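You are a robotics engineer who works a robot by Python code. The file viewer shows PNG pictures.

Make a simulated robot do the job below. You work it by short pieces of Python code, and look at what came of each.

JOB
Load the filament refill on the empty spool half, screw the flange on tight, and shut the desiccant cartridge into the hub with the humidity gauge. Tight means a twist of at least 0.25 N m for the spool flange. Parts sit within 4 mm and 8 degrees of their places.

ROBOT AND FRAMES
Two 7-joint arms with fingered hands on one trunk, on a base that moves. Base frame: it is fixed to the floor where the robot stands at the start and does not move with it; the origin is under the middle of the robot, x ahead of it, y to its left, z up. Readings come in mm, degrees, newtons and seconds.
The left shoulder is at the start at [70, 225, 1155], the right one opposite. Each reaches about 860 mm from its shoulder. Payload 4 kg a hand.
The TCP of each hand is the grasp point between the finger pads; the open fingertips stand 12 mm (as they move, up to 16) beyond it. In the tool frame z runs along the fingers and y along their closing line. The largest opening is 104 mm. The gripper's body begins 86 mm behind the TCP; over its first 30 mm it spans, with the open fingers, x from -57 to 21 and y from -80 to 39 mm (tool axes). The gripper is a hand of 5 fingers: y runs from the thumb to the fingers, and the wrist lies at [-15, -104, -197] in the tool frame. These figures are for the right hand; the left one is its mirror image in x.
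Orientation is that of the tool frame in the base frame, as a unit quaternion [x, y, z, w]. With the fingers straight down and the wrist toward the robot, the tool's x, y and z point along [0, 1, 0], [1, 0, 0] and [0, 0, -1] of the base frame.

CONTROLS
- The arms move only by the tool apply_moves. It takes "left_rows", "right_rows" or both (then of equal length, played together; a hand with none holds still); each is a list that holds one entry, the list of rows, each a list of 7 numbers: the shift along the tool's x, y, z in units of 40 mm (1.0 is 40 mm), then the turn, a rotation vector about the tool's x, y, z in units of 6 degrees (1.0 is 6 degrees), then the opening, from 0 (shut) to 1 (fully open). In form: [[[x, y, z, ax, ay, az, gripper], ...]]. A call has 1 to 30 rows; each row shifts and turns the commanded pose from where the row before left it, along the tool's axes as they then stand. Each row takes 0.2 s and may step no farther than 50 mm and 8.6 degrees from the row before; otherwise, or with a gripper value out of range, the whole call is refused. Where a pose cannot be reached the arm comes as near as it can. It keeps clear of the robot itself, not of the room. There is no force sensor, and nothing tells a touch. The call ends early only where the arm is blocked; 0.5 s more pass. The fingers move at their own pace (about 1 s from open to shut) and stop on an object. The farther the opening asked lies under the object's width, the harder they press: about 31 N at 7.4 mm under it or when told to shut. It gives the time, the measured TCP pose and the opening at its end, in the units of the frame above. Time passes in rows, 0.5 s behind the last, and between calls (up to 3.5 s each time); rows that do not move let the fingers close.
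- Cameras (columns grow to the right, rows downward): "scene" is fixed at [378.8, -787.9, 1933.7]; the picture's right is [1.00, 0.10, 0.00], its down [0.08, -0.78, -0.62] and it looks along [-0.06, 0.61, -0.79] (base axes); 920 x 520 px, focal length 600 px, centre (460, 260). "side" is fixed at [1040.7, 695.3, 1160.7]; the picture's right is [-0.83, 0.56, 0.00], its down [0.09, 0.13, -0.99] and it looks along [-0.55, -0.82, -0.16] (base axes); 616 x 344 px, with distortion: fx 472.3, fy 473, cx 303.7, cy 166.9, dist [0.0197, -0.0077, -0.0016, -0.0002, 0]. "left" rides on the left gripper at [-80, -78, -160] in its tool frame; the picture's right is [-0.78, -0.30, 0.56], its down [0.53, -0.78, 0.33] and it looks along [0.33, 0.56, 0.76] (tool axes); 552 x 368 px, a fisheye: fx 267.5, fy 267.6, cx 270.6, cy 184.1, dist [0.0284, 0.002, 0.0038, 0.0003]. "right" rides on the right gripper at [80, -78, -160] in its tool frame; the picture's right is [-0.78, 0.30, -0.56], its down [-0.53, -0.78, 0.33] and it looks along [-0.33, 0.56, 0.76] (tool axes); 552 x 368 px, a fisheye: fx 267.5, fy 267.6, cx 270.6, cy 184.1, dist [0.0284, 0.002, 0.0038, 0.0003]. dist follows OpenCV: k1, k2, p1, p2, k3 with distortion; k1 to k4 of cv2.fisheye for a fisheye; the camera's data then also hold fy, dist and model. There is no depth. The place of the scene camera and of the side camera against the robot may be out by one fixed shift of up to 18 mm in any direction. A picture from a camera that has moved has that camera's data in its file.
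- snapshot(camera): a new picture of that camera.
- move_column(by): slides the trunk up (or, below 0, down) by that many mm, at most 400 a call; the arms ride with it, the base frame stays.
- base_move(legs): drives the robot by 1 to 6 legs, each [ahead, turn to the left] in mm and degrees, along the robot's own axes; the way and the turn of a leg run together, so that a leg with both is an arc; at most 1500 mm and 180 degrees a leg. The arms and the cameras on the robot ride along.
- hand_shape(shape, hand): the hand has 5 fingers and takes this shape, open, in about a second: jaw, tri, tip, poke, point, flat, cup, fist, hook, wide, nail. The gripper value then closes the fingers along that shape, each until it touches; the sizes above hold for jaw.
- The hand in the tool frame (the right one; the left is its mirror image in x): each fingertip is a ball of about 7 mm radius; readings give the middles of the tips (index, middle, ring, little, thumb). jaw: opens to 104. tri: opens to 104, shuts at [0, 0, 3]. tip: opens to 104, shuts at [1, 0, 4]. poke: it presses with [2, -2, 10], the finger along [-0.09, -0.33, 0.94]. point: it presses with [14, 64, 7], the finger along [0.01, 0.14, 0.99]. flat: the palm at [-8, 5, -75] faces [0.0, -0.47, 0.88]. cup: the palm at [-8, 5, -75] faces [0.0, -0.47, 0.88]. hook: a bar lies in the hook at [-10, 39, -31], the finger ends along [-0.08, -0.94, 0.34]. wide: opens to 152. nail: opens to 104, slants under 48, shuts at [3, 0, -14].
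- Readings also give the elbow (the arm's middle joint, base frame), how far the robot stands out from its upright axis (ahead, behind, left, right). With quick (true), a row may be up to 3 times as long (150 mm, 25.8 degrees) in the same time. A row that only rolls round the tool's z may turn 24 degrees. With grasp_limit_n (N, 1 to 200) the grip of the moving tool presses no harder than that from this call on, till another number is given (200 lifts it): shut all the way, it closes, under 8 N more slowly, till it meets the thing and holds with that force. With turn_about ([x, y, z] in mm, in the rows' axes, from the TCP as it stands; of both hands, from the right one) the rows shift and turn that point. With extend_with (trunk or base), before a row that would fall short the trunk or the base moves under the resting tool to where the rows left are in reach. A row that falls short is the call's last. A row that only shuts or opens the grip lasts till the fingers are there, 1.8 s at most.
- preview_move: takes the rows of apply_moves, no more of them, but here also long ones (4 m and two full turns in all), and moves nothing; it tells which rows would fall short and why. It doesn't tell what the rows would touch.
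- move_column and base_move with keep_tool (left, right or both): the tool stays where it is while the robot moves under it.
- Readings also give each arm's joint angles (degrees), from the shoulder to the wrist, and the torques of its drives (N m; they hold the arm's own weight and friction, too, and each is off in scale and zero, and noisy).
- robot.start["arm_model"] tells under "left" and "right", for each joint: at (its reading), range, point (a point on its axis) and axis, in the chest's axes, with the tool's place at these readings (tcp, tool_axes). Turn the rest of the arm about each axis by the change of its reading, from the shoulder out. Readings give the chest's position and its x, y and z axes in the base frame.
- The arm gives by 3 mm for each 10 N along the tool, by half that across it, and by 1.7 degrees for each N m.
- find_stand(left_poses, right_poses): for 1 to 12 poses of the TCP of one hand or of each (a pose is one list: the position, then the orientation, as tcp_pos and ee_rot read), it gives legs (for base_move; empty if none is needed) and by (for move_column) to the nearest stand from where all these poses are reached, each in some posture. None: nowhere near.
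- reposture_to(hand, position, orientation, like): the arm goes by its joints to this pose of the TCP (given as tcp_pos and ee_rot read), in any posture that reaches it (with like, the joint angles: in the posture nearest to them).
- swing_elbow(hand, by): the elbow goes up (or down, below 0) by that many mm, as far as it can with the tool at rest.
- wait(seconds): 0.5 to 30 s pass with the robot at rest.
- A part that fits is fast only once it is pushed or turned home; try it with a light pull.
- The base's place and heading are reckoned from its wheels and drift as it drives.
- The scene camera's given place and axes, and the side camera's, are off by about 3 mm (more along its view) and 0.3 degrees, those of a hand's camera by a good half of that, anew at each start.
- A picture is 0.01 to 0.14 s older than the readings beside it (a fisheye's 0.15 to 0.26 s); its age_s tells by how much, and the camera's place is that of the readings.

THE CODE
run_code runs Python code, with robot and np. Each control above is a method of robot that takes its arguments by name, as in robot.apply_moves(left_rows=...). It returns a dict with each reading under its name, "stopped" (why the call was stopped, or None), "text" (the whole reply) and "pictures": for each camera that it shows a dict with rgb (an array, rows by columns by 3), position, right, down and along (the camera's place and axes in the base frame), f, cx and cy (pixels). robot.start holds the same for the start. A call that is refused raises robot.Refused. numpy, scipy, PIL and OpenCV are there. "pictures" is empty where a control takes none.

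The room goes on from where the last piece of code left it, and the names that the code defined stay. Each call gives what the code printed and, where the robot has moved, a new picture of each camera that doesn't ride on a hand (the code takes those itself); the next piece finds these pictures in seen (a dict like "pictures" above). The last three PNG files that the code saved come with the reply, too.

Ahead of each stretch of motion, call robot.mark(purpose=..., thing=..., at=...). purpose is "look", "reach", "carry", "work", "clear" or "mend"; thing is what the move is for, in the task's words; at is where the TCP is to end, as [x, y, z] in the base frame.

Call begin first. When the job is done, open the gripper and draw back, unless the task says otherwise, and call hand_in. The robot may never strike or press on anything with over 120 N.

Request:
begin()

```text
The code runs in /workdir/runs/start0.
time_s: 0.0
left_tcp_pos: [596.5, 192.8, 1181.6]
left_ee_rot: [0.707, 0.707, 0.001, 0.0]
left_width: 103.6
left_shape: jaw
left_fingertips: [[-5.5, 57.5, 2.0], [11.9, 59.0, 4.8], [27.6, 59.4, -0.2], [44.0, 58.0, -19.0], [0.2, -58.8, 1.7]]
left_joint angles: [85.8, 28.9, -39.8, 90.9, 51.8, -112.5, 37.9]
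left_joint torques: [16.46, -0.51, 5.33, 0.41, -0.58, 0.63, 0.08]
left_elbow: [363.9, 373.1, 1151.0]
right_tcp_pos: [448.2, -208.3, 1162.8]
right_ee_rot: [0.708, 0.707, 0.0, -0.001]
right_width: 103.7
right_shape: jaw
right_fingertips: [[5.5, 57.4, 2.7], [-11.4, 59.1, 4.8], [-28.2, 59.1, -0.3], [-43.2, 57.1, -19.0], [-0.7, -58.8, 2.4]]
right_joint angles: [89.7, 48.3, -44.7, 122.7, 76.9, -115.2, 61.8]
right_joint torques: [11.2, -0.2, 4.58, -1.58, -0.62, 0.31, 0.13]
right_elbow: [300.5, -466.2, 1172.7]
trunk travel left (down, up): [-650.0, 290.0]
robot x, y, heading: [-0.3, -1.0, 0.1]
stands out: [673.0, 270.0, 453.0, 540.0]
chest position: [1.1, -1.0, 1154.5]
chest axes: [[1.0, 0.0, -0.0002], [0.0, 1.0, 0.0], [0.0002, 0.0, 1.0]]
at 0 s; pictures: scene, side
```

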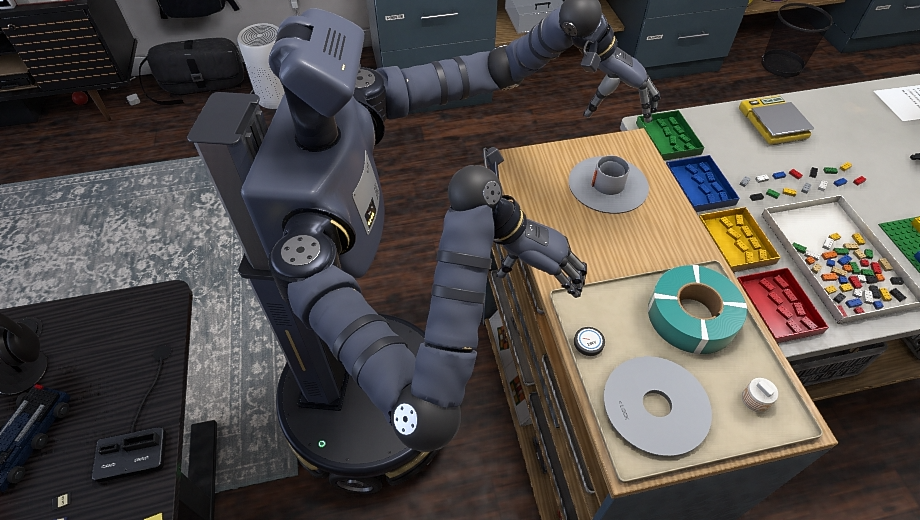

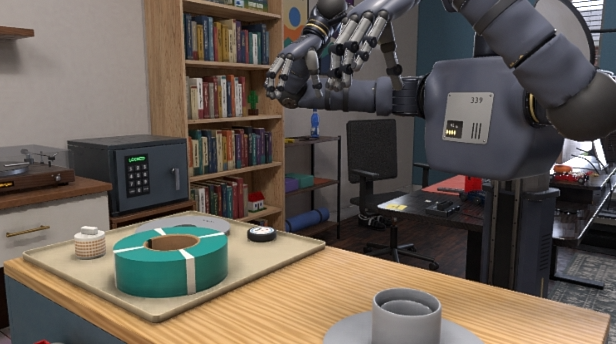

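```python
import numpy as np, cv2, json
from PIL import Image
print(robot.start.keys())
print(robot.start["arm_model"])
pics={}
for c in ["scene","side","left","right"]:
    r=robot.snapshot(camera=c)
    p=r["pictures"][c]
    pics[c]=p
    print(c,{k:v for k,v in p.items() if k!='rgb'})
def save(name,rgb,box=None,s=1):
    im=Image.fromarray(np.asarray(rgb).astype(np.uint8))
    if box: im=im.crop(box)
    if s!=1: im=im.resize((int(im.width*s),int(im.height*s)),Image.LANCZOS)
    im.save(name)
save("a.png",pics['scene']['rgb'],(540,240,840,500),4)
save("b.png",pics['left']['rgb'],None,2)
save("c.png",pics['right']['rgb'],None,2)
```

```text
dict_keys(['stopped', 'text', 'time_s', 'left_tcp_pos', 'left_ee_rot', 'left_width', 'left_shape', 'left_fingertips', 'left_joint angles', 'left_joint torques', 'left_elbow', 'right_tcp_pos', 'right_ee_rot', 'right_width', 'right_shape', 'right_fingertips', 'right_joint angles', 'right_joint torques', 'right_elbow', 'trunk travel left (down, up)', 'robot x, y, heading', 'stands out', 'chest position', 'chest axes', 'pictures', 'arm_model'])
{'left': {'at': [85.76, 28.88, -39.76, 90.85, 51.78, -112.51, 37.88], 'range': [[-66.0, 170.0], [-23.0, 147.0], [-147.0, 147.0], [2.0, 144.0], [-164.0, 164.0], [-115.0, 115.0], [-172.0, 172.0]], 'point': [[69.8, 155.0, 0.1], [69.8, 225.0, 0.1], [156.2, 272.8, -6.3], [365.2, 373.2, -6.4], [417.7, 326.4, 66.4], [491.9, 206.9, 223.4], [525.0, 206.9, 179.5]], 'axis': [[0.0, -1.0, 0.0], [0.0738, 0.0, 0.9973], [-0.8732, -0.483, 0.0646], [0.3231, -0.6731, -0.6653], [-0.3518, 0.5672, -0.7447], [-0.4903, -0.7893, -0.3696], [-0.602, 0.0001, 0.7985]], 'slides': [False, False, False, False, False, False, False], 'tcp': [596.3, 191.9, 26.2], 'tool_axes': [[0.0, 1.0, -0.0001], [1.0, 0.0, 0.0002], [0.0002, -0.0001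, -1.0]]}, 'right': {'at': [89.7, 48.31, -44.74, 122.74, 76.86, -115.17, 61.8], 'range': [[-66.0, 170.0], [-23.0, 147.0], [-147.0, 147.0], [2.0, 144.0], [-164.0, 164.0], [-115.0, 115.0], [-172.0, 172.0]], 'point': [[69.8, -155.0, 0.1], [69.8, -225.0, 0.1], [135.6, -298.9, -0.2], [299.8, -462.0, 13.1], [325.2, -390.4, 79.9], [343.3, -222.3, 205.8], [376.4, -222.3, 161.9]], 'axis': [[0.0, -1.0, 0.0], [-0.0051, 0.0, -1.0], [0.6651, -0.7468, -0.0034], [-0.5268, -0.4724, 0.7066], [0.0855, 0.7977, 0.597], [0.7038, -0.4725, 0.5305], [0.6019, 0.0, -0.7985]], 'slides': [False, False, False, False, False, False, False], 'tcp': [447.7, -207.3, 8.6], 'tool_axes': [[0.0, 1.0, 0.0], [1.0, 0.0, 0.0001], [0.0001, 0.0, -1.0]]}}
scene {'position': array([ 378.8, -787.9, 1933.7]), 'right': array([0.9953, 0.0973, 0.    ]), 'down': array([ 0.0767, -0.7845, -0.6153]), 'along': array([-0.0599,  0.6124, -0.7883]), 'f': 600.0, 'cx': 460.0, 'cy': 260.0, 'age_s': 0.125}
side {'position': array([1040.7,  695.3, 1160.7]), 'right': array([-0.8274,  0.5617,  0.    ]), 'down': array([ 0.0888,  0.1308, -0.9874]), 'along': array([-0.5546, -0.817 , -0.158 ]), 'f': 472.3, 'cx': 303.7, 'cy': 166.9, 'fy': 473.0, 'dist': array([ 0.0197, -0.0077, -0.0016, -0.0002,  0.    ]), 'model': 'radial', 'age_s': 0.128}
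left {'position': array([ 520.4,  112. , 1341.8]), 'right': array([-0.2963, -0.7762, -0.5566]), 'down': array([-0.7772,  0.5346, -0.3318]), 'along': array([ 0.5551,  0.3343, -0.7617]), 'f': 267.5, 'cx': 270.6, 'cy': 184.1, 'fy': 267.6, 'dist': array([0.0284, 0.002 , 0.0038, 0.0003]), 'model': 'fisheye', 'age_s': 0.225}
right {'position': array([ 370. , -127.5, 1322.3]), 'right': array([ 0.2984, -0.7751,  0.557 ]), 'down': array([-0.7768, -0.5363, -0.3301]), 'along': array([ 0.5545, -0.3342, -0.7621]), 'f': 267.5, 'cx': 270.6, 'cy': 184.1, 'fy': 267.6, 'dist': array([0.0284, 0.002 , 0.0038, 0.0003]), 'model': 'fisheye', 'age_s': 0.203}
at 0 s; pictures: a.png, b.png, c.png
```

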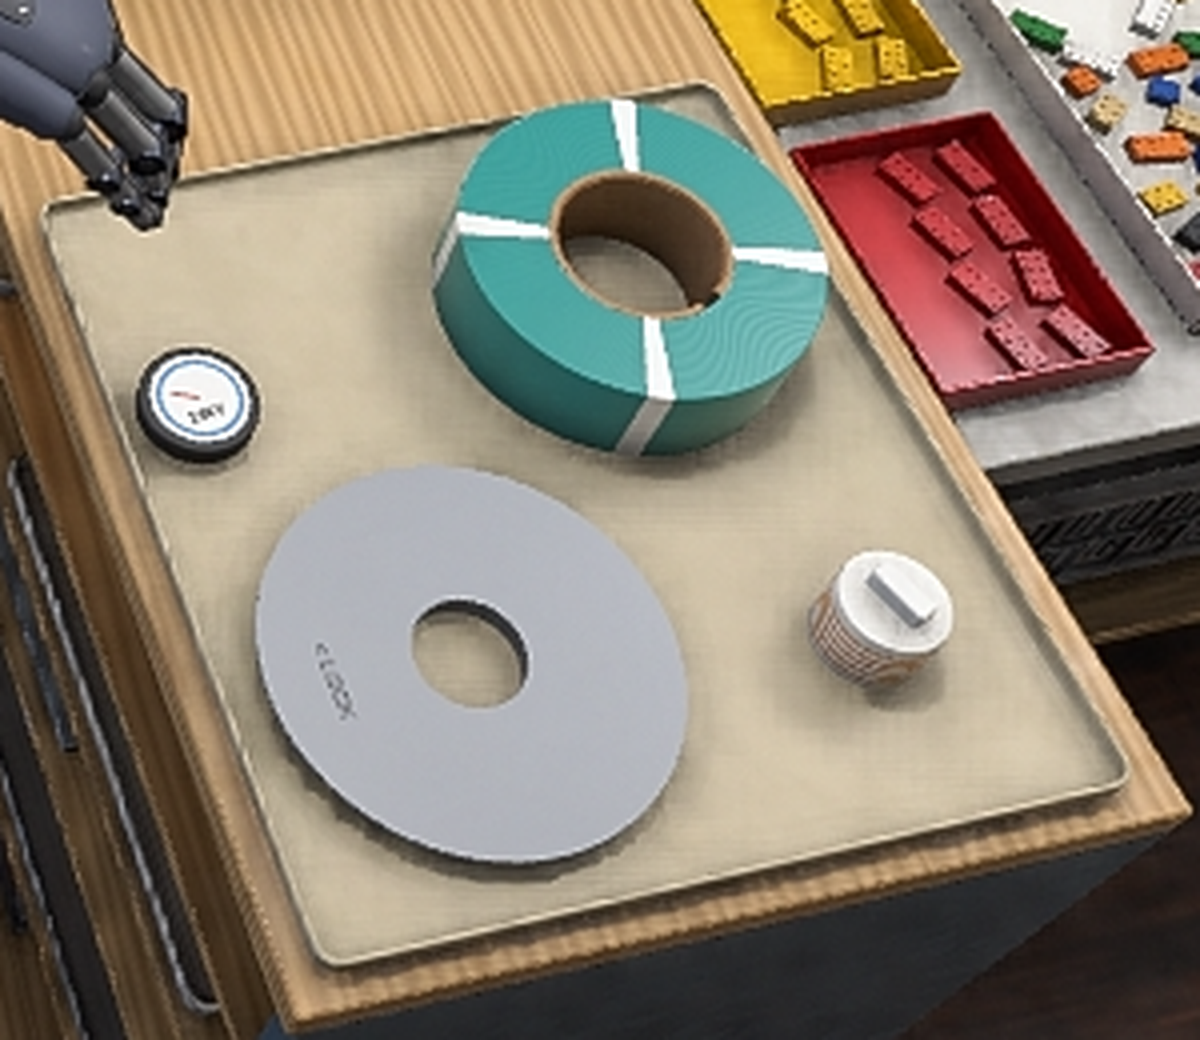

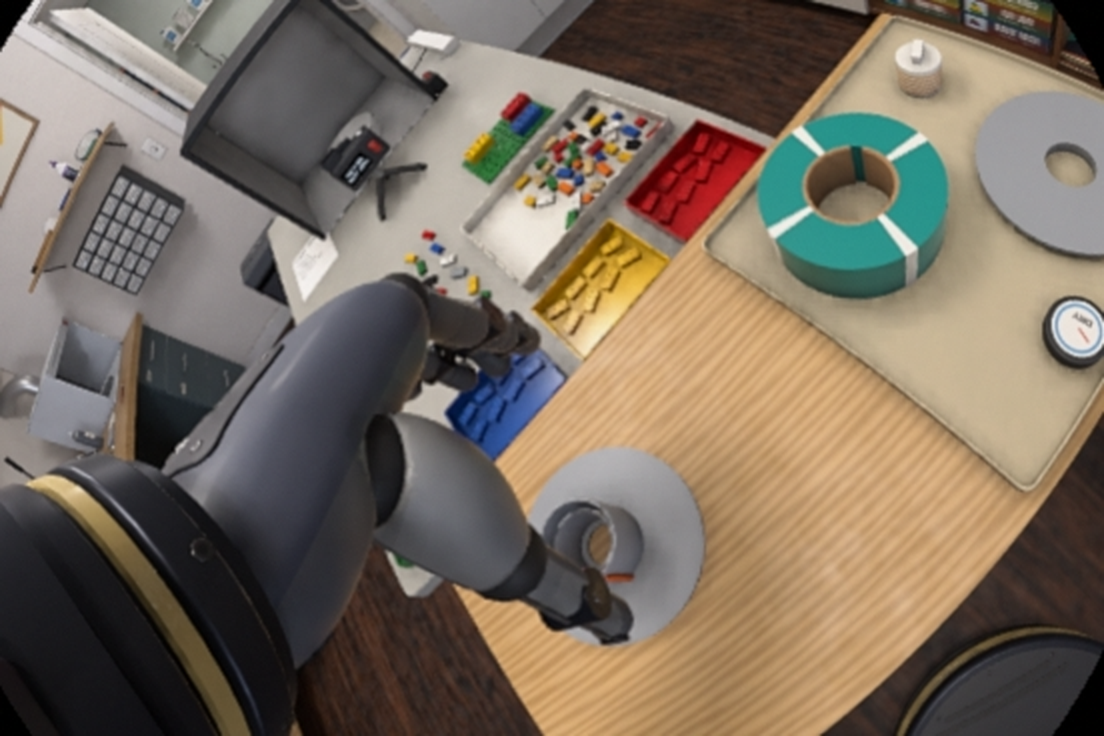

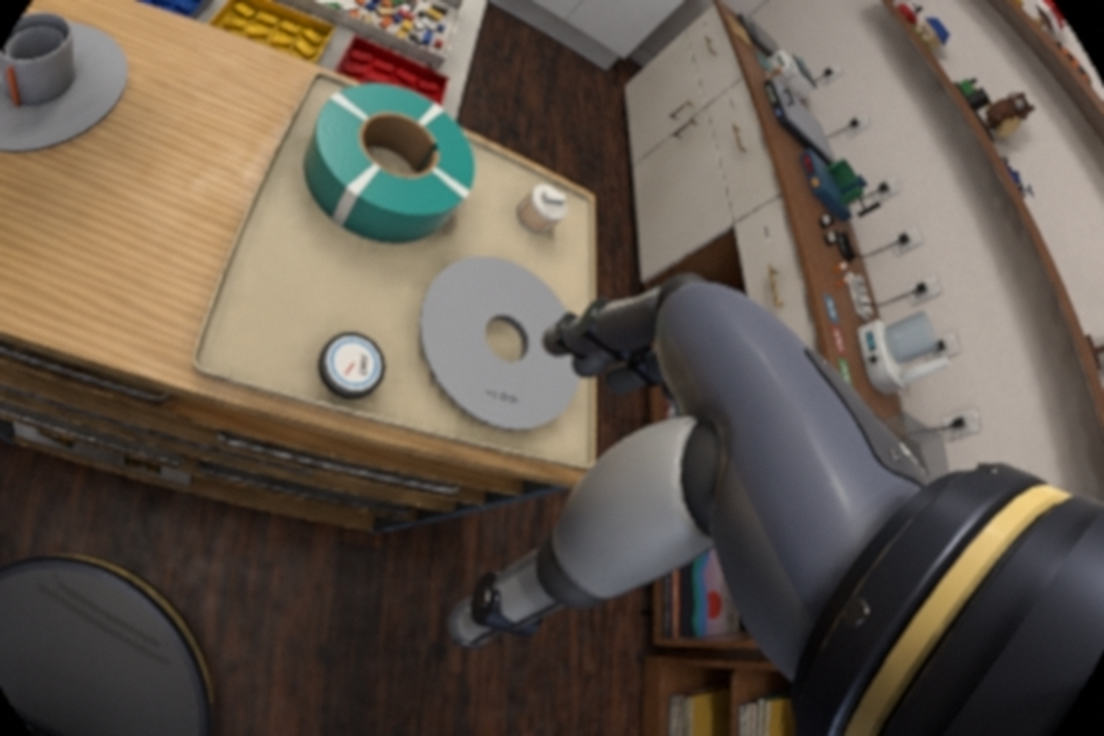

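```python
save("a.png",pics['scene']['rgb'],(555,135,665,225),10)
save("b.png",pics['side']['rgb'],(40,190,340,330),4)
save("c.png",pics['left']['rgb'],(250,210,370,330),8)
```

```text
at 0 s; pictures: a.png, b.png, c.png
```

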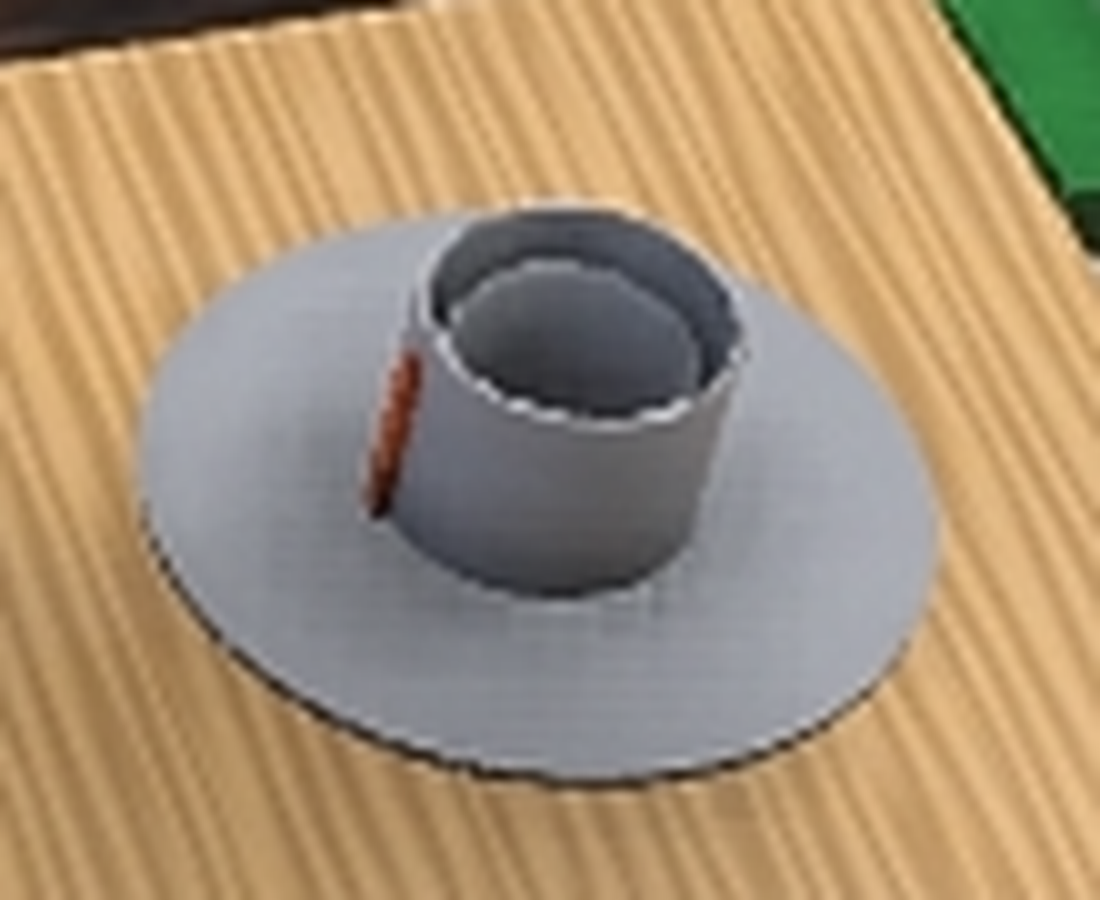

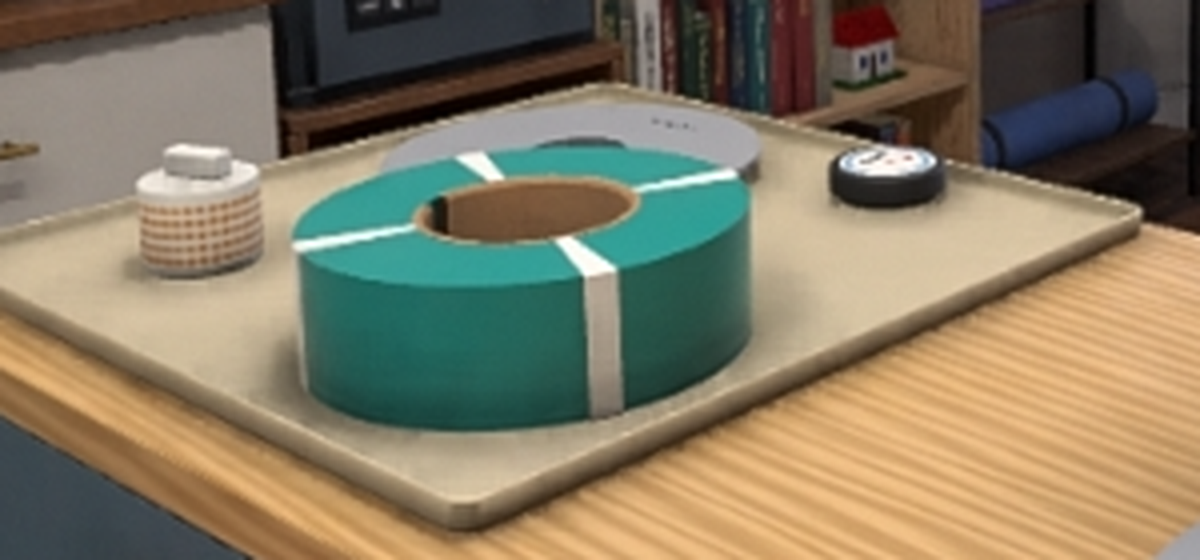

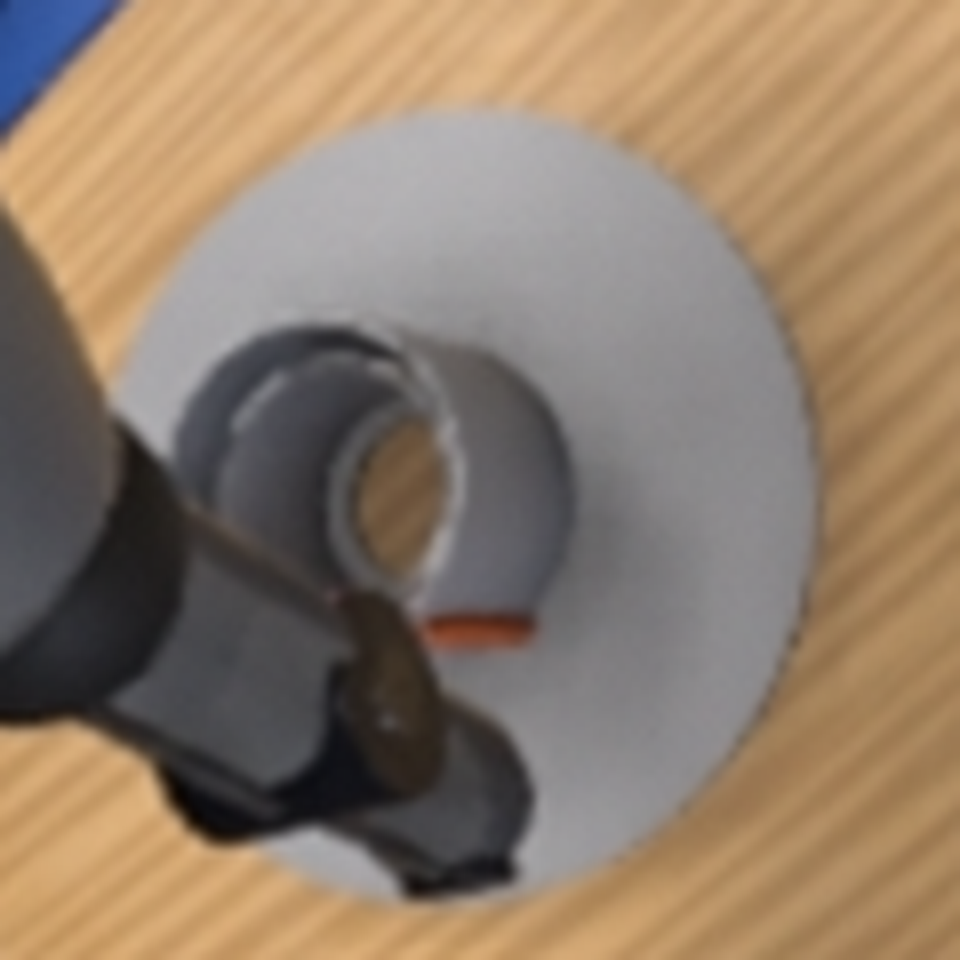

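```python
save("a.png",pics['side']['rgb'],(310,270,500,344),6)
save("b.png",pics['left']['rgb'],(360,0,552,200),5)
save("c.png",pics['right']['rgb'],(140,30,310,230),5)
```

```text
at 0 s; pictures: a.png, b.png, c.png
```

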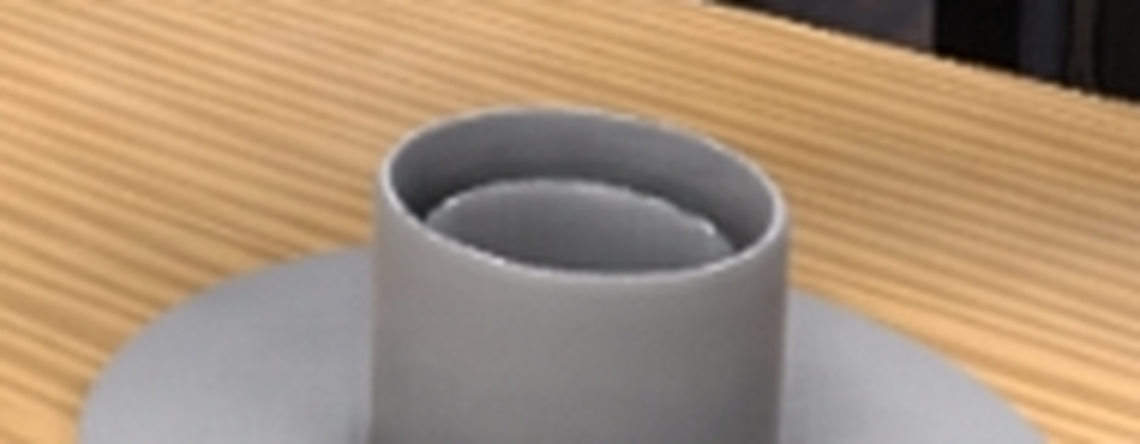

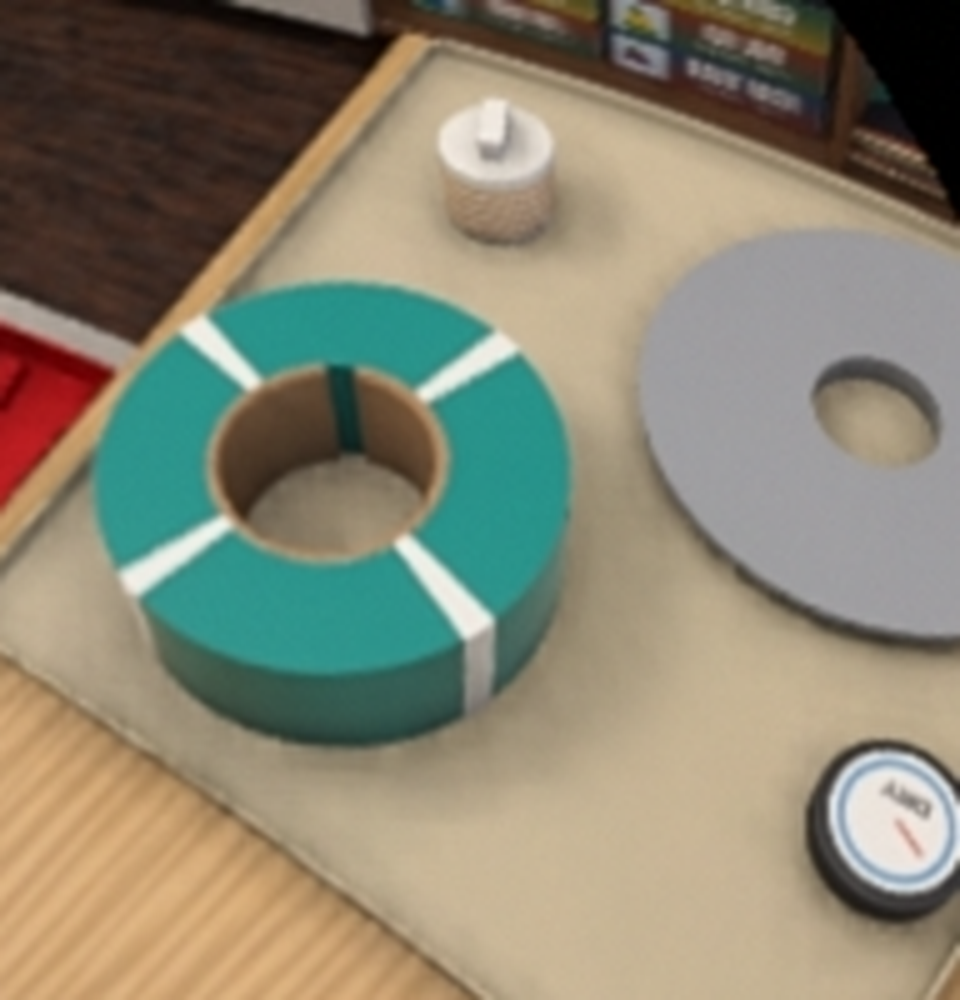

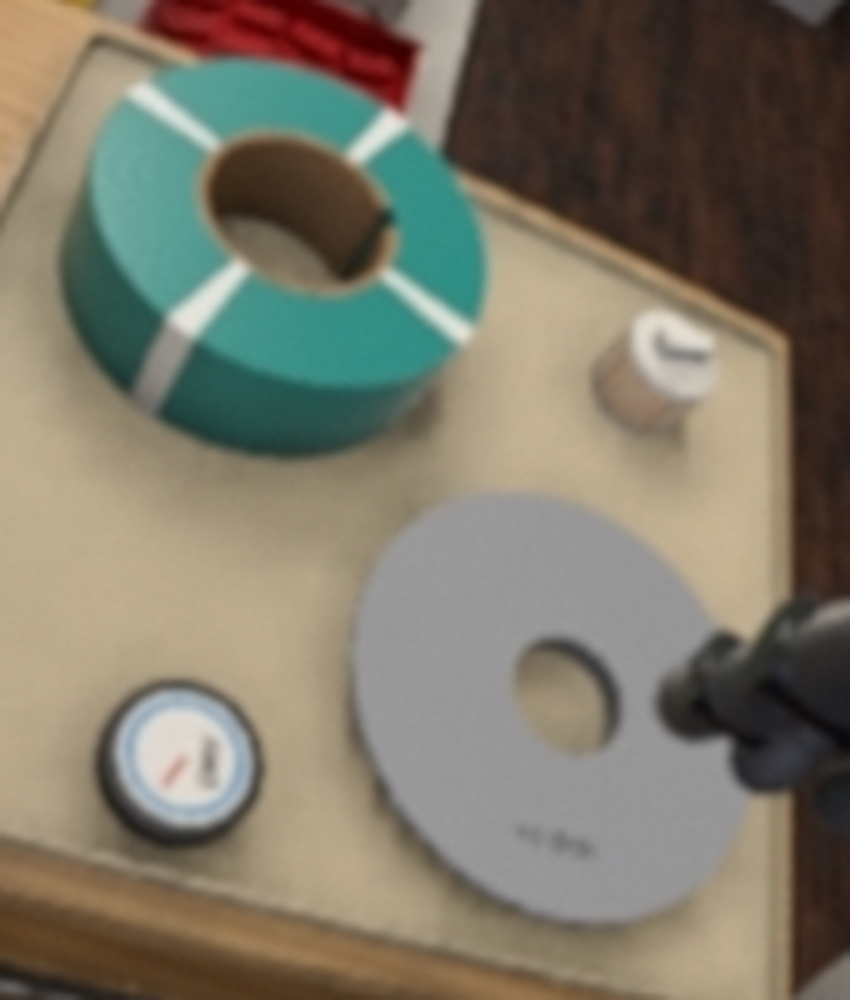

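```python
from scipy.spatial.transform import Rotation as Rot
from scipy.optimize import least_squares
def camR(p): 
    M=np.stack([p['right'],p['down'],p['along']],1).astype(float)
    U,_,Vt=np.linalg.svd(M); return U@Vt
def proj(p,X):
    X=np.atleast_2d(np.asarray(X,float))
    c=(X-p['position'])@camR(p)
    fx=p['f'];fy=p.get('fy',fx);m=p.get('model')
    if m=='fisheye':
        r=np.hypot(c[:,0],c[:,1]);th=np.arctan2(r,c[:,2]);k=p['dist']
        td=th*(1+k[0]*th**2+k[1]*th**4+k[2]*th**6+k[3]*th**8)
        x=td*c[:,0]/np.maximum(r,1e-9);y=td*c[:,1]/np.maximum(r,1e-9)
    else:
        x=c[:,0]/c[:,2];y=c[:,1]/c[:,2]
        if m=='radial':
            k1,k2,p1,p2,k3=p['dist'];r2=x*x+y*y;f=1+k1*r2+k2*r2**2+k3*r2**3
            x,y=x*f+2*p1*x*y+p2*(r2+2*x*x),y*f+p1*(r2+2*y*y)+2*p2*x*y
    return np.stack([fx*x+p['cx'],fy*y+p['cy']],1)
def ray(p,uv):
    uv=np.atleast_2d(np.asarray(uv,float))
    fx=p['f'];fy=p.get('fy',fx);m=p.get('model')
    x=(uv[:,0]-p['cx'])/fx;y=(uv[:,1]-p['cy'])/fy
    if m=='fisheye':
        td=np.hypot(x,y);th=td.copy();k=p['dist']
        for i in range(20): th=td/(1+k[0]*th**2+k[1]*th**4+k[2]*th**6+k[3]*th**8)
        s=np.sin(th)/np.maximum(td,1e-9);c=np.stack([x*s,y*s,np.cos(th)],1)
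    else:
        if m=='radial':
            k1,k2,p1,p2,k3=p['dist'];x0,y0=x.copy(),y.copy()
            for i in range(20):
                r2=x*x+y*y;f=1+k1*r2+k2*r2**2+k3*r2**3
                x,y=(x0-2*p1*x*y-p2*(r2+2*x*x))/f,(y0-p1*(r2+2*y*y)-2*p2*x*y)/f
        c=np.stack([x,y,np.ones_like(x)],1);c/=np.linalg.norm(c,axis=1)[:,None]
    return c@camR(p).T
def onz(p,uv,z):
    d=ray(p,uv);t=(z-p['position'][2])/d[:,2]
    return p['position']+d*t[:,None]
def tri(obs):
    A=np.zeros((3,3));b=np.zeros(3)
    for p,uv in obs:
        d=ray(p,uv)[0];M=np.eye(3)-np.outer(d,d);A+=M;b+=M@p['position']
    X=np.linalg.solve(A,b)
    return X,[np.round(proj(p,X)[0]-uv,1) for p,uv in obs]
def cp(box,s,x,y): return np.array([box[0]+x/s-0.5,box[1]+y/s-0.5])
np.set_printoptions(precision=2,suppress=True,linewidth=160)
S,D,L,R=pics['scene'],pics['side'],pics['left'],pics['right']
sb=lambda x,y:(S,cp((540,240),4,x,y))
db=lambda x,y:(D,cp((40,190),4,x,y))
lb=lambda x,y:(L,cp((360,0),5,x,y))
rb=lambda x,y:(R,cp((140,30),5,x,y))
P={'gauge':[sb(200,398),db(888,160),lb(893,818),rb(183,757)],
'flangehole':[sb(471,653),lb(877,411),rb(567,696)],
'refill':[sb(641,243),db(526,209),lb(328,462),rb(299,212)],
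'cart':[sb(905,590),db(197,152),lb(494,118),rb(686,340)],
'bandA':[sb(460,222),db(737,175),lb(478,632),rb(181,328)],
}
P['bandA']=[sb(460,222),db(600,272),lb(132,585),rb(138,92)]
P['bandB']=[sb(659,397),db(737,175),lb(478,632),rb(181,328)]
for k,o in P.items():
    print(k,*tri(o),'| hands only',*tri(o[-2:]))
```

```text
gauge [ 580.26 -145.58  877.65] [array([0.5, 0.8]), array([-1.5, -1. ]), array([0.5, 2.6]), array([-0.7, -0.6])] | hands only [ 583.15 -148.36  874.66] [array([0. , 1.1]), array([ 0.9, -0.5])]
flangehole [ 702.72 -270.82  876.79] [array([0.6, 0.3]), array([0.8, 0.9]), array([ 0.1, -0.7])] | hands only [ 705.84 -273.66  872.26] [array([0.1, 0.7]), array([ 0.5, -0.3])]
refill [799.95 -56.07 916.67] [array([0.5, 0.9]), array([-1.4, -1.8]), array([0.3, 1.7]), array([-0.9, -0.3])] | hands only [803.24 -57.97 915.51] [array([0.1, 0.5]), array([ 0.4, -0.2])]
cart [ 894.49 -237.76  913.88] [array([0.6, 0.3]), array([-1.7, -2.3]), array([0.6, 2.4]), array([-0.2,  0.1])] | hands only [ 896.8  -239.16  915.51] [array([0.2, 1.1]), array([ 0.8, -0.5])]
bandA [779.38  14.62 903.71] [array([ 29.1, -18.6]), array([ 8.3, -0.3]), array([17.4,  8.5]), array([-1.8, 14.2])] | hands only [807.88  32.65 915.  ] [array([0.1, 0.6]), array([ 0.5, -0.2])]
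bandB [741.88 -76.76 891.96] [array([-35.1, -24.9]), array([-25.1,  11.4]), array([ -1. , -10.4]), array([13.2,  4.3])] | hands only [712.58 -54.33 915.22] [array([0. , 0.5]), array([ 0.4, -0.2])]
at 0 s; pictures: none, as the robot has not moved
```

```python
def snap(c,n=4):
    ps=[robot.snapshot(camera=c) for i in range(n)]
    p=dict(ps[-1]['pictures'][c]); p['rgb']=np.mean([q['pictures'][c]['rgb'].astype(float) for q in ps],0); p['name']=c
    p['reading']={k:v for k,v in ps[-1].items() if k not in('pictures','text')}
    return p
V0={c:snap(c,6) for c in ["scene","side","left","right"]}
for c in V0: print(c,V0[c]['position'],V0[c]['along'])
print(V0['left']['reading'])
def circ(c,r,n=180,a0=0,a1=360):
    a=np.radians(np.linspace(a0,a1,n,endpoint=(a1-a0)!=360))
    return np.stack([c[0]+r*np.cos(a),c[1]+r*np.sin(a),np.full(n,c[2])],1)
def overlay(name,p,curves,box,s,pts=None,gain=1.0):
    im=Image.fromarray(np.clip(p['rgb']*gain,0,255).astype(np.uint8)).crop(box)
    im=np.array(im.resize((int(im.width*s),int(im.height*s)),Image.BICUBIC))
    cols=[(255,0,0),(0,255,0),(0,80,255),(255,255,0),(255,0,255),(0,255,255)]
    for i,C in enumerate(curves):
        uv=(proj(p,C)+0.5-np.array(box[:2]))*s
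        for u in uv:
            if np.all(np.abs(u)<1e4): cv2.circle(im,(int(u[0]),int(u[1])),1,cols[i%6],-1)
    if pts is not None:
        for u in (np.array(pts)+0.5-np.array(box[:2]))*s: cv2.circle(im,(int(u[0]),int(u[1])),2,(255,255,255),-1)
    if name: Image.fromarray(im).save(name)
    return im
sh=lambda x,y:(S,cp((555,135),10,x,y))
print(tri([sh(583,312),(D,cp((310,270),6,583,193)),(L,cp((250,210),8,312,452)),(R,cp((0,0),2,38,38))]))
print(onz(S,[cp((555,135),10,140,470),cp((555,135),10,940,520),cp((555,135),10,600,783),cp((555,135),10,420,300),cp((555,135),10,748,335)],853))
print(onz(L,[cp((250,210),8,470,105),cp((250,210),8,820,500),cp((250,210),8,440,908),cp((250,210),8,110,400)],853))
save("a.png",V0['right']['rgb'],(0,0,80,90),10)
save("b.png",V0['scene']['rgb'],(560,320,730,470),7)
```

```text
scene [ 378.8 -787.9 1933.7] [-0.06  0.61 -0.79]
side [1040.7  695.3 1160.7] [-0.55 -0.82 -0.16]
left [ 520.4  112.  1341.8] [ 0.56  0.33 -0.76]
right [ 370.  -127.5 1322.3] [ 0.55 -0.33 -0.76]
{'stopped': None, 'taken': ''}
(array([649.34, 326.6 , 916.34]), [array([1.5, 1.3]), array([-3.9, -0.2]), array([-0.2,  4.3]), array([-0.7, -1.3])])
[[546.84 330.76 853.  ]
 [747.77 332.47 853.  ]
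 [656.85 233.34 853.  ]
 [620.39 400.92 853.  ]
 [704.57 395.92 853.  ]]
[[740.01 277.76 853.  ]
 [606.75 236.58 853.  ]
 [554.44 364.38 853.  ]
 [717.2  408.46 853.  ]]
at 0 s; pictures: a.png, b.png
```

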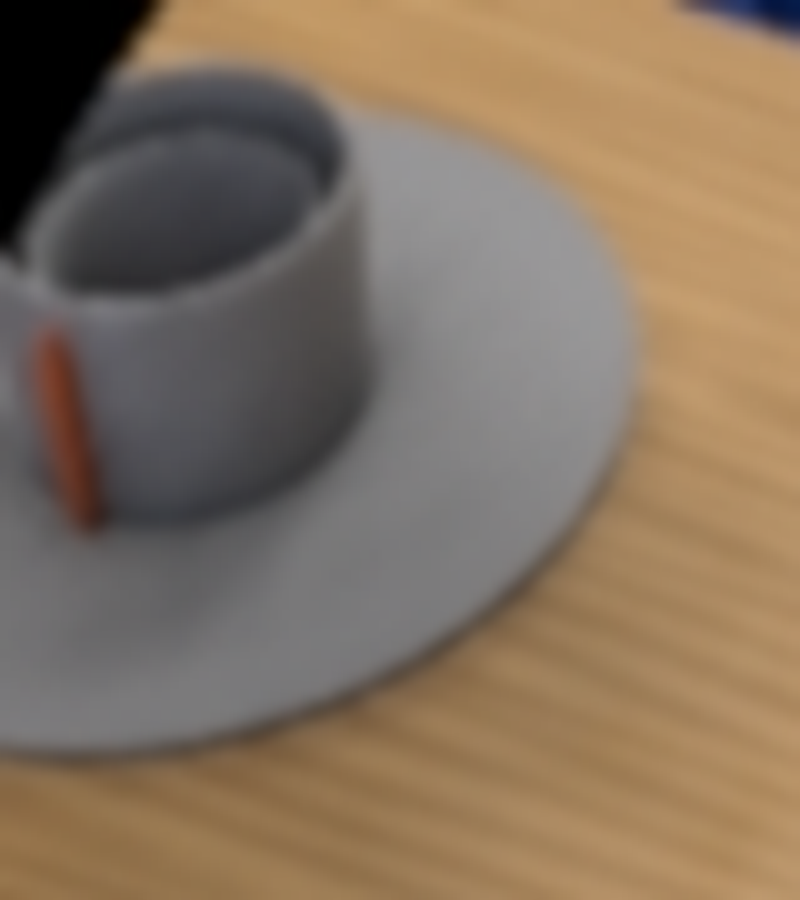

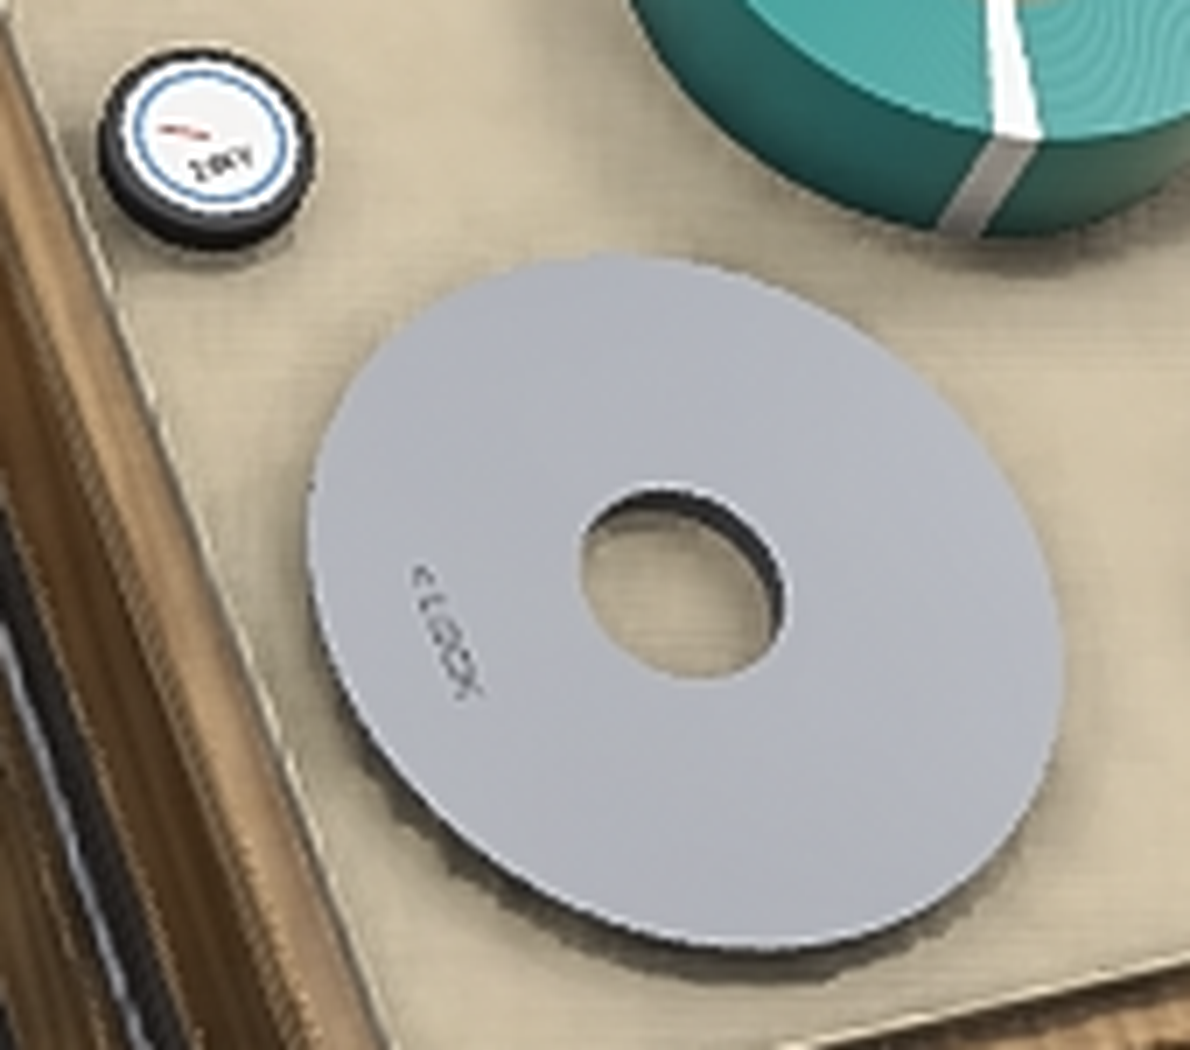

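```python
from scipy.ndimage import map_coordinates, gaussian_filter
st0=robot.start
def poseof(r,h): return np.array(r[h+'_tcp_pos'],float),Rot.from_quat(r[h+'_ee_rot'])
CAL={c:np.zeros(6) for c in['scene','side','left','right']}
def corr(p,cal=None):
    cal=CAL[p['name']] if cal is None else cal
    q=dict(p);M=camR(p)
    if p['name'] in('left','right'): q['position']=p['position']+M@cal[:3]
    else: q['position']=p['position']+cal[:3]
    M2=M@Rot.from_rotvec(np.radians(cal[3:])).as_matrix()
    q['right'],q['down'],q['along']=M2.T
    return q
def edges(p,C,w=2.5,minq=6,closed=True):
    uv=proj(p,C)
    t=np.gradient(uv,axis=0);t/=np.linalg.norm(t,axis=1)[:,None]+1e-9;n=np.stack([t[:,1],-t[:,0]],1)
    s=np.arange(-w,w+.01,.1);H,W=p['rgb'].shape[:2]
    if 'sm' not in p: p['sm']=np.stack([gaussian_filter(p['rgb'][...,k].astype(float),0.5) for k in range(3)],-1)
    pts=uv[:,None]+s[None,:,None]*n[:,None]
    def samp(q): return np.stack([map_coordinates(p['sm'][...,k],[q[...,1],q[...,0]],order=3,mode='nearest',prefilter=False) for k in range(3)],-1)
    g=np.linalg.norm(samp(pts+.5*n[:,None])-samp(pts-.5*n[:,None]),axis=-1)
    i=g.argmax(1);ok=(i>0)&(i<len(s)-1)&(g.max(1)>minq)&(uv[:,0]>2)&(uv[:,0]<W-3)&(uv[:,1]>2)&(uv[:,1]<H-3)
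    return pts[np.arange(len(uv)),i],n,ok
G=dict(rx=803,ry=-57,rz=915,rR=90,rr=44,fx=705,fy=-273,fz=871,fR=100,fr=28,gx=583,gy=-148,gz=875,gr=25,
       sx=649,sy=327,sz=853,sR=100,hz=914,hR=40,cx=896,cy=-239,cz=903,cR=26)
def CI(G):
    return {'refO':((G['rx'],G['ry'],G['rz']),G['rR']),'refI':((G['rx'],G['ry'],G['rz']),G['rr']),
    'flO':((G['fx'],G['fy'],G['fz']),G['fR']),'flI':((G['fx'],G['fy'],G['fz']),G['fr']),
    'ga':((G['gx'],G['gy'],G['gz']),G['gr']),'spO':((G['sx'],G['sy'],G['sz']),G['sR']),'hub':((G['sx'],G['sy'],G['hz']),G['hR']),
    'ca':((G['cx'],G['cy'],G['cz']),G['cR'])}
# point-based initial camera offsets
P2={k:P[k] for k in['gauge','flangehole','refill','cart']}
P2['bA']=[sb(460,222),lb(478,632),rb(181,328),db(737,175)]
P2['bB']=[sb(622,100),lb(132,585),rb(138,92),db(600,272)]
P2['bC']=[sb(828,263),lb(193,322),rb(397,117),db(296,246)]
P2['bD']=[sb(659,397),lb(507,341),rb(467,335),db(472,155)]
P2['hub']=[sh(583,312),(D,cp((310,270),6,583,193)),(L,cp((250,210),8,315,470))]
for c in pics: pics[c]['name']=c
keys=list(P2);X0=np.array([tri(P2[k])[0] for k in keys])
def res(x):
    cal={c:x[6*i:6*i+6] for i,c in enumerate(CAL)};sh_=x[24:27];X=x[27:].reshape(-1,3);r=[]
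    for k,Xk in zip(keys,X):
        for p,uv in P2[k]: r+=list((proj(corr(p,cal[p['name']]),Xk)[0]-uv)/0.4)
    for c in('scene','side'): r+=list((cal[c][:3]-sh_)/3)+list(cal[c][3:]/.25)
    for c in('left','right'): r+=list(cal[c][:3]/1.5)+list(cal[c][3:]/.15)
    return np.array(r+list(sh_/9))
o=least_squares(res,np.r_[np.zeros(27),X0.ravel()],loss='soft_l1')
for i,c in enumerate(CAL): CAL[c]=o.x[6*i:6*i+6];print(c,CAL[c])
print(o.x[24:27]);print(dict(zip(keys,o.x[27:].reshape(-1,3))));print(o.fun*.4)
cs=[circ(*v) for v in CI(G).values()]
overlay('a.png',corr(V0['scene']),cs,(540,140,800,470),4)
overlay('b.png',corr(V0['left']),cs,(250,0,552,330),4)
overlay('c.png',corr(V0['side']),cs,(60,200,500,344),3);
```

```text
scene [ 3.09 -1.22  1.76 -0.16 -0.    0.03]
side [ 5.23 -1.4   2.4  -0.02 -0.06  0.14]
left [ 0.24  0.56 -0.42 -0.22 -0.01  0.02]
right [ 0.1  -0.52  0.36 -0.    0.02  0.02]
[ 3.92 -1.24  1.97]
{'gauge': array([ 582.48, -147.59,  876.65]), 'flangehole': array([ 705.38, -272.7 ,  872.63]), 'refill': array([803.02, -57.72, 915.41]), 'cart': array([ 898.27, -239.96,  912.13]), 'bA': array([711.45, -53.58, 915.57]), 'bB': array([806.16,  33.27, 916.12]), 'bC': array([894.39, -61.03, 916.89]), 'bD': array([ 799.08, -148.5 ,  916.46]), 'hub': array([649.37, 325.03, 916.56])}
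[-0.12  0.03  0.3   0.21  0.12  0.06  0.43 -0.5  -0.46  0.13 -0.13 -0.12  0.05 -0.22  0.05  0.13  0.64  0.16 -0.12 -0.53  0.01 -0.04  0.28 -0.2   0.05 -0.04
 -0.01  0.7   0.33  0.28 -0.31  0.1  -0.07 -0.14 -0.4   0.02 -0.33 -0.12  0.15  0.58  0.01 -0.21 -0.31 -0.24  0.22  0.01 -0.36 -0.31 -0.05  0.11  0.29  0.26
 -0.29 -0.03  0.5  -0.35  0.36  0.22 -0.41  0.47 -0.35 -0.17  0.21  0.02 -0.06 -0.    0.01  0.27 -0.11  0.   -0.03 -0.25 -0.    0.04  0.17 -0.02  0.06 -0.04
 -0.1   0.22  0.06  0.15 -0.11 -0.57 -0.03  0.06  0.03 -0.14  0.1  -0.01  0.05  0.04  0.17 -0.06  0.09]
at 0 s; pictures: a.png, b.png, c.png
```

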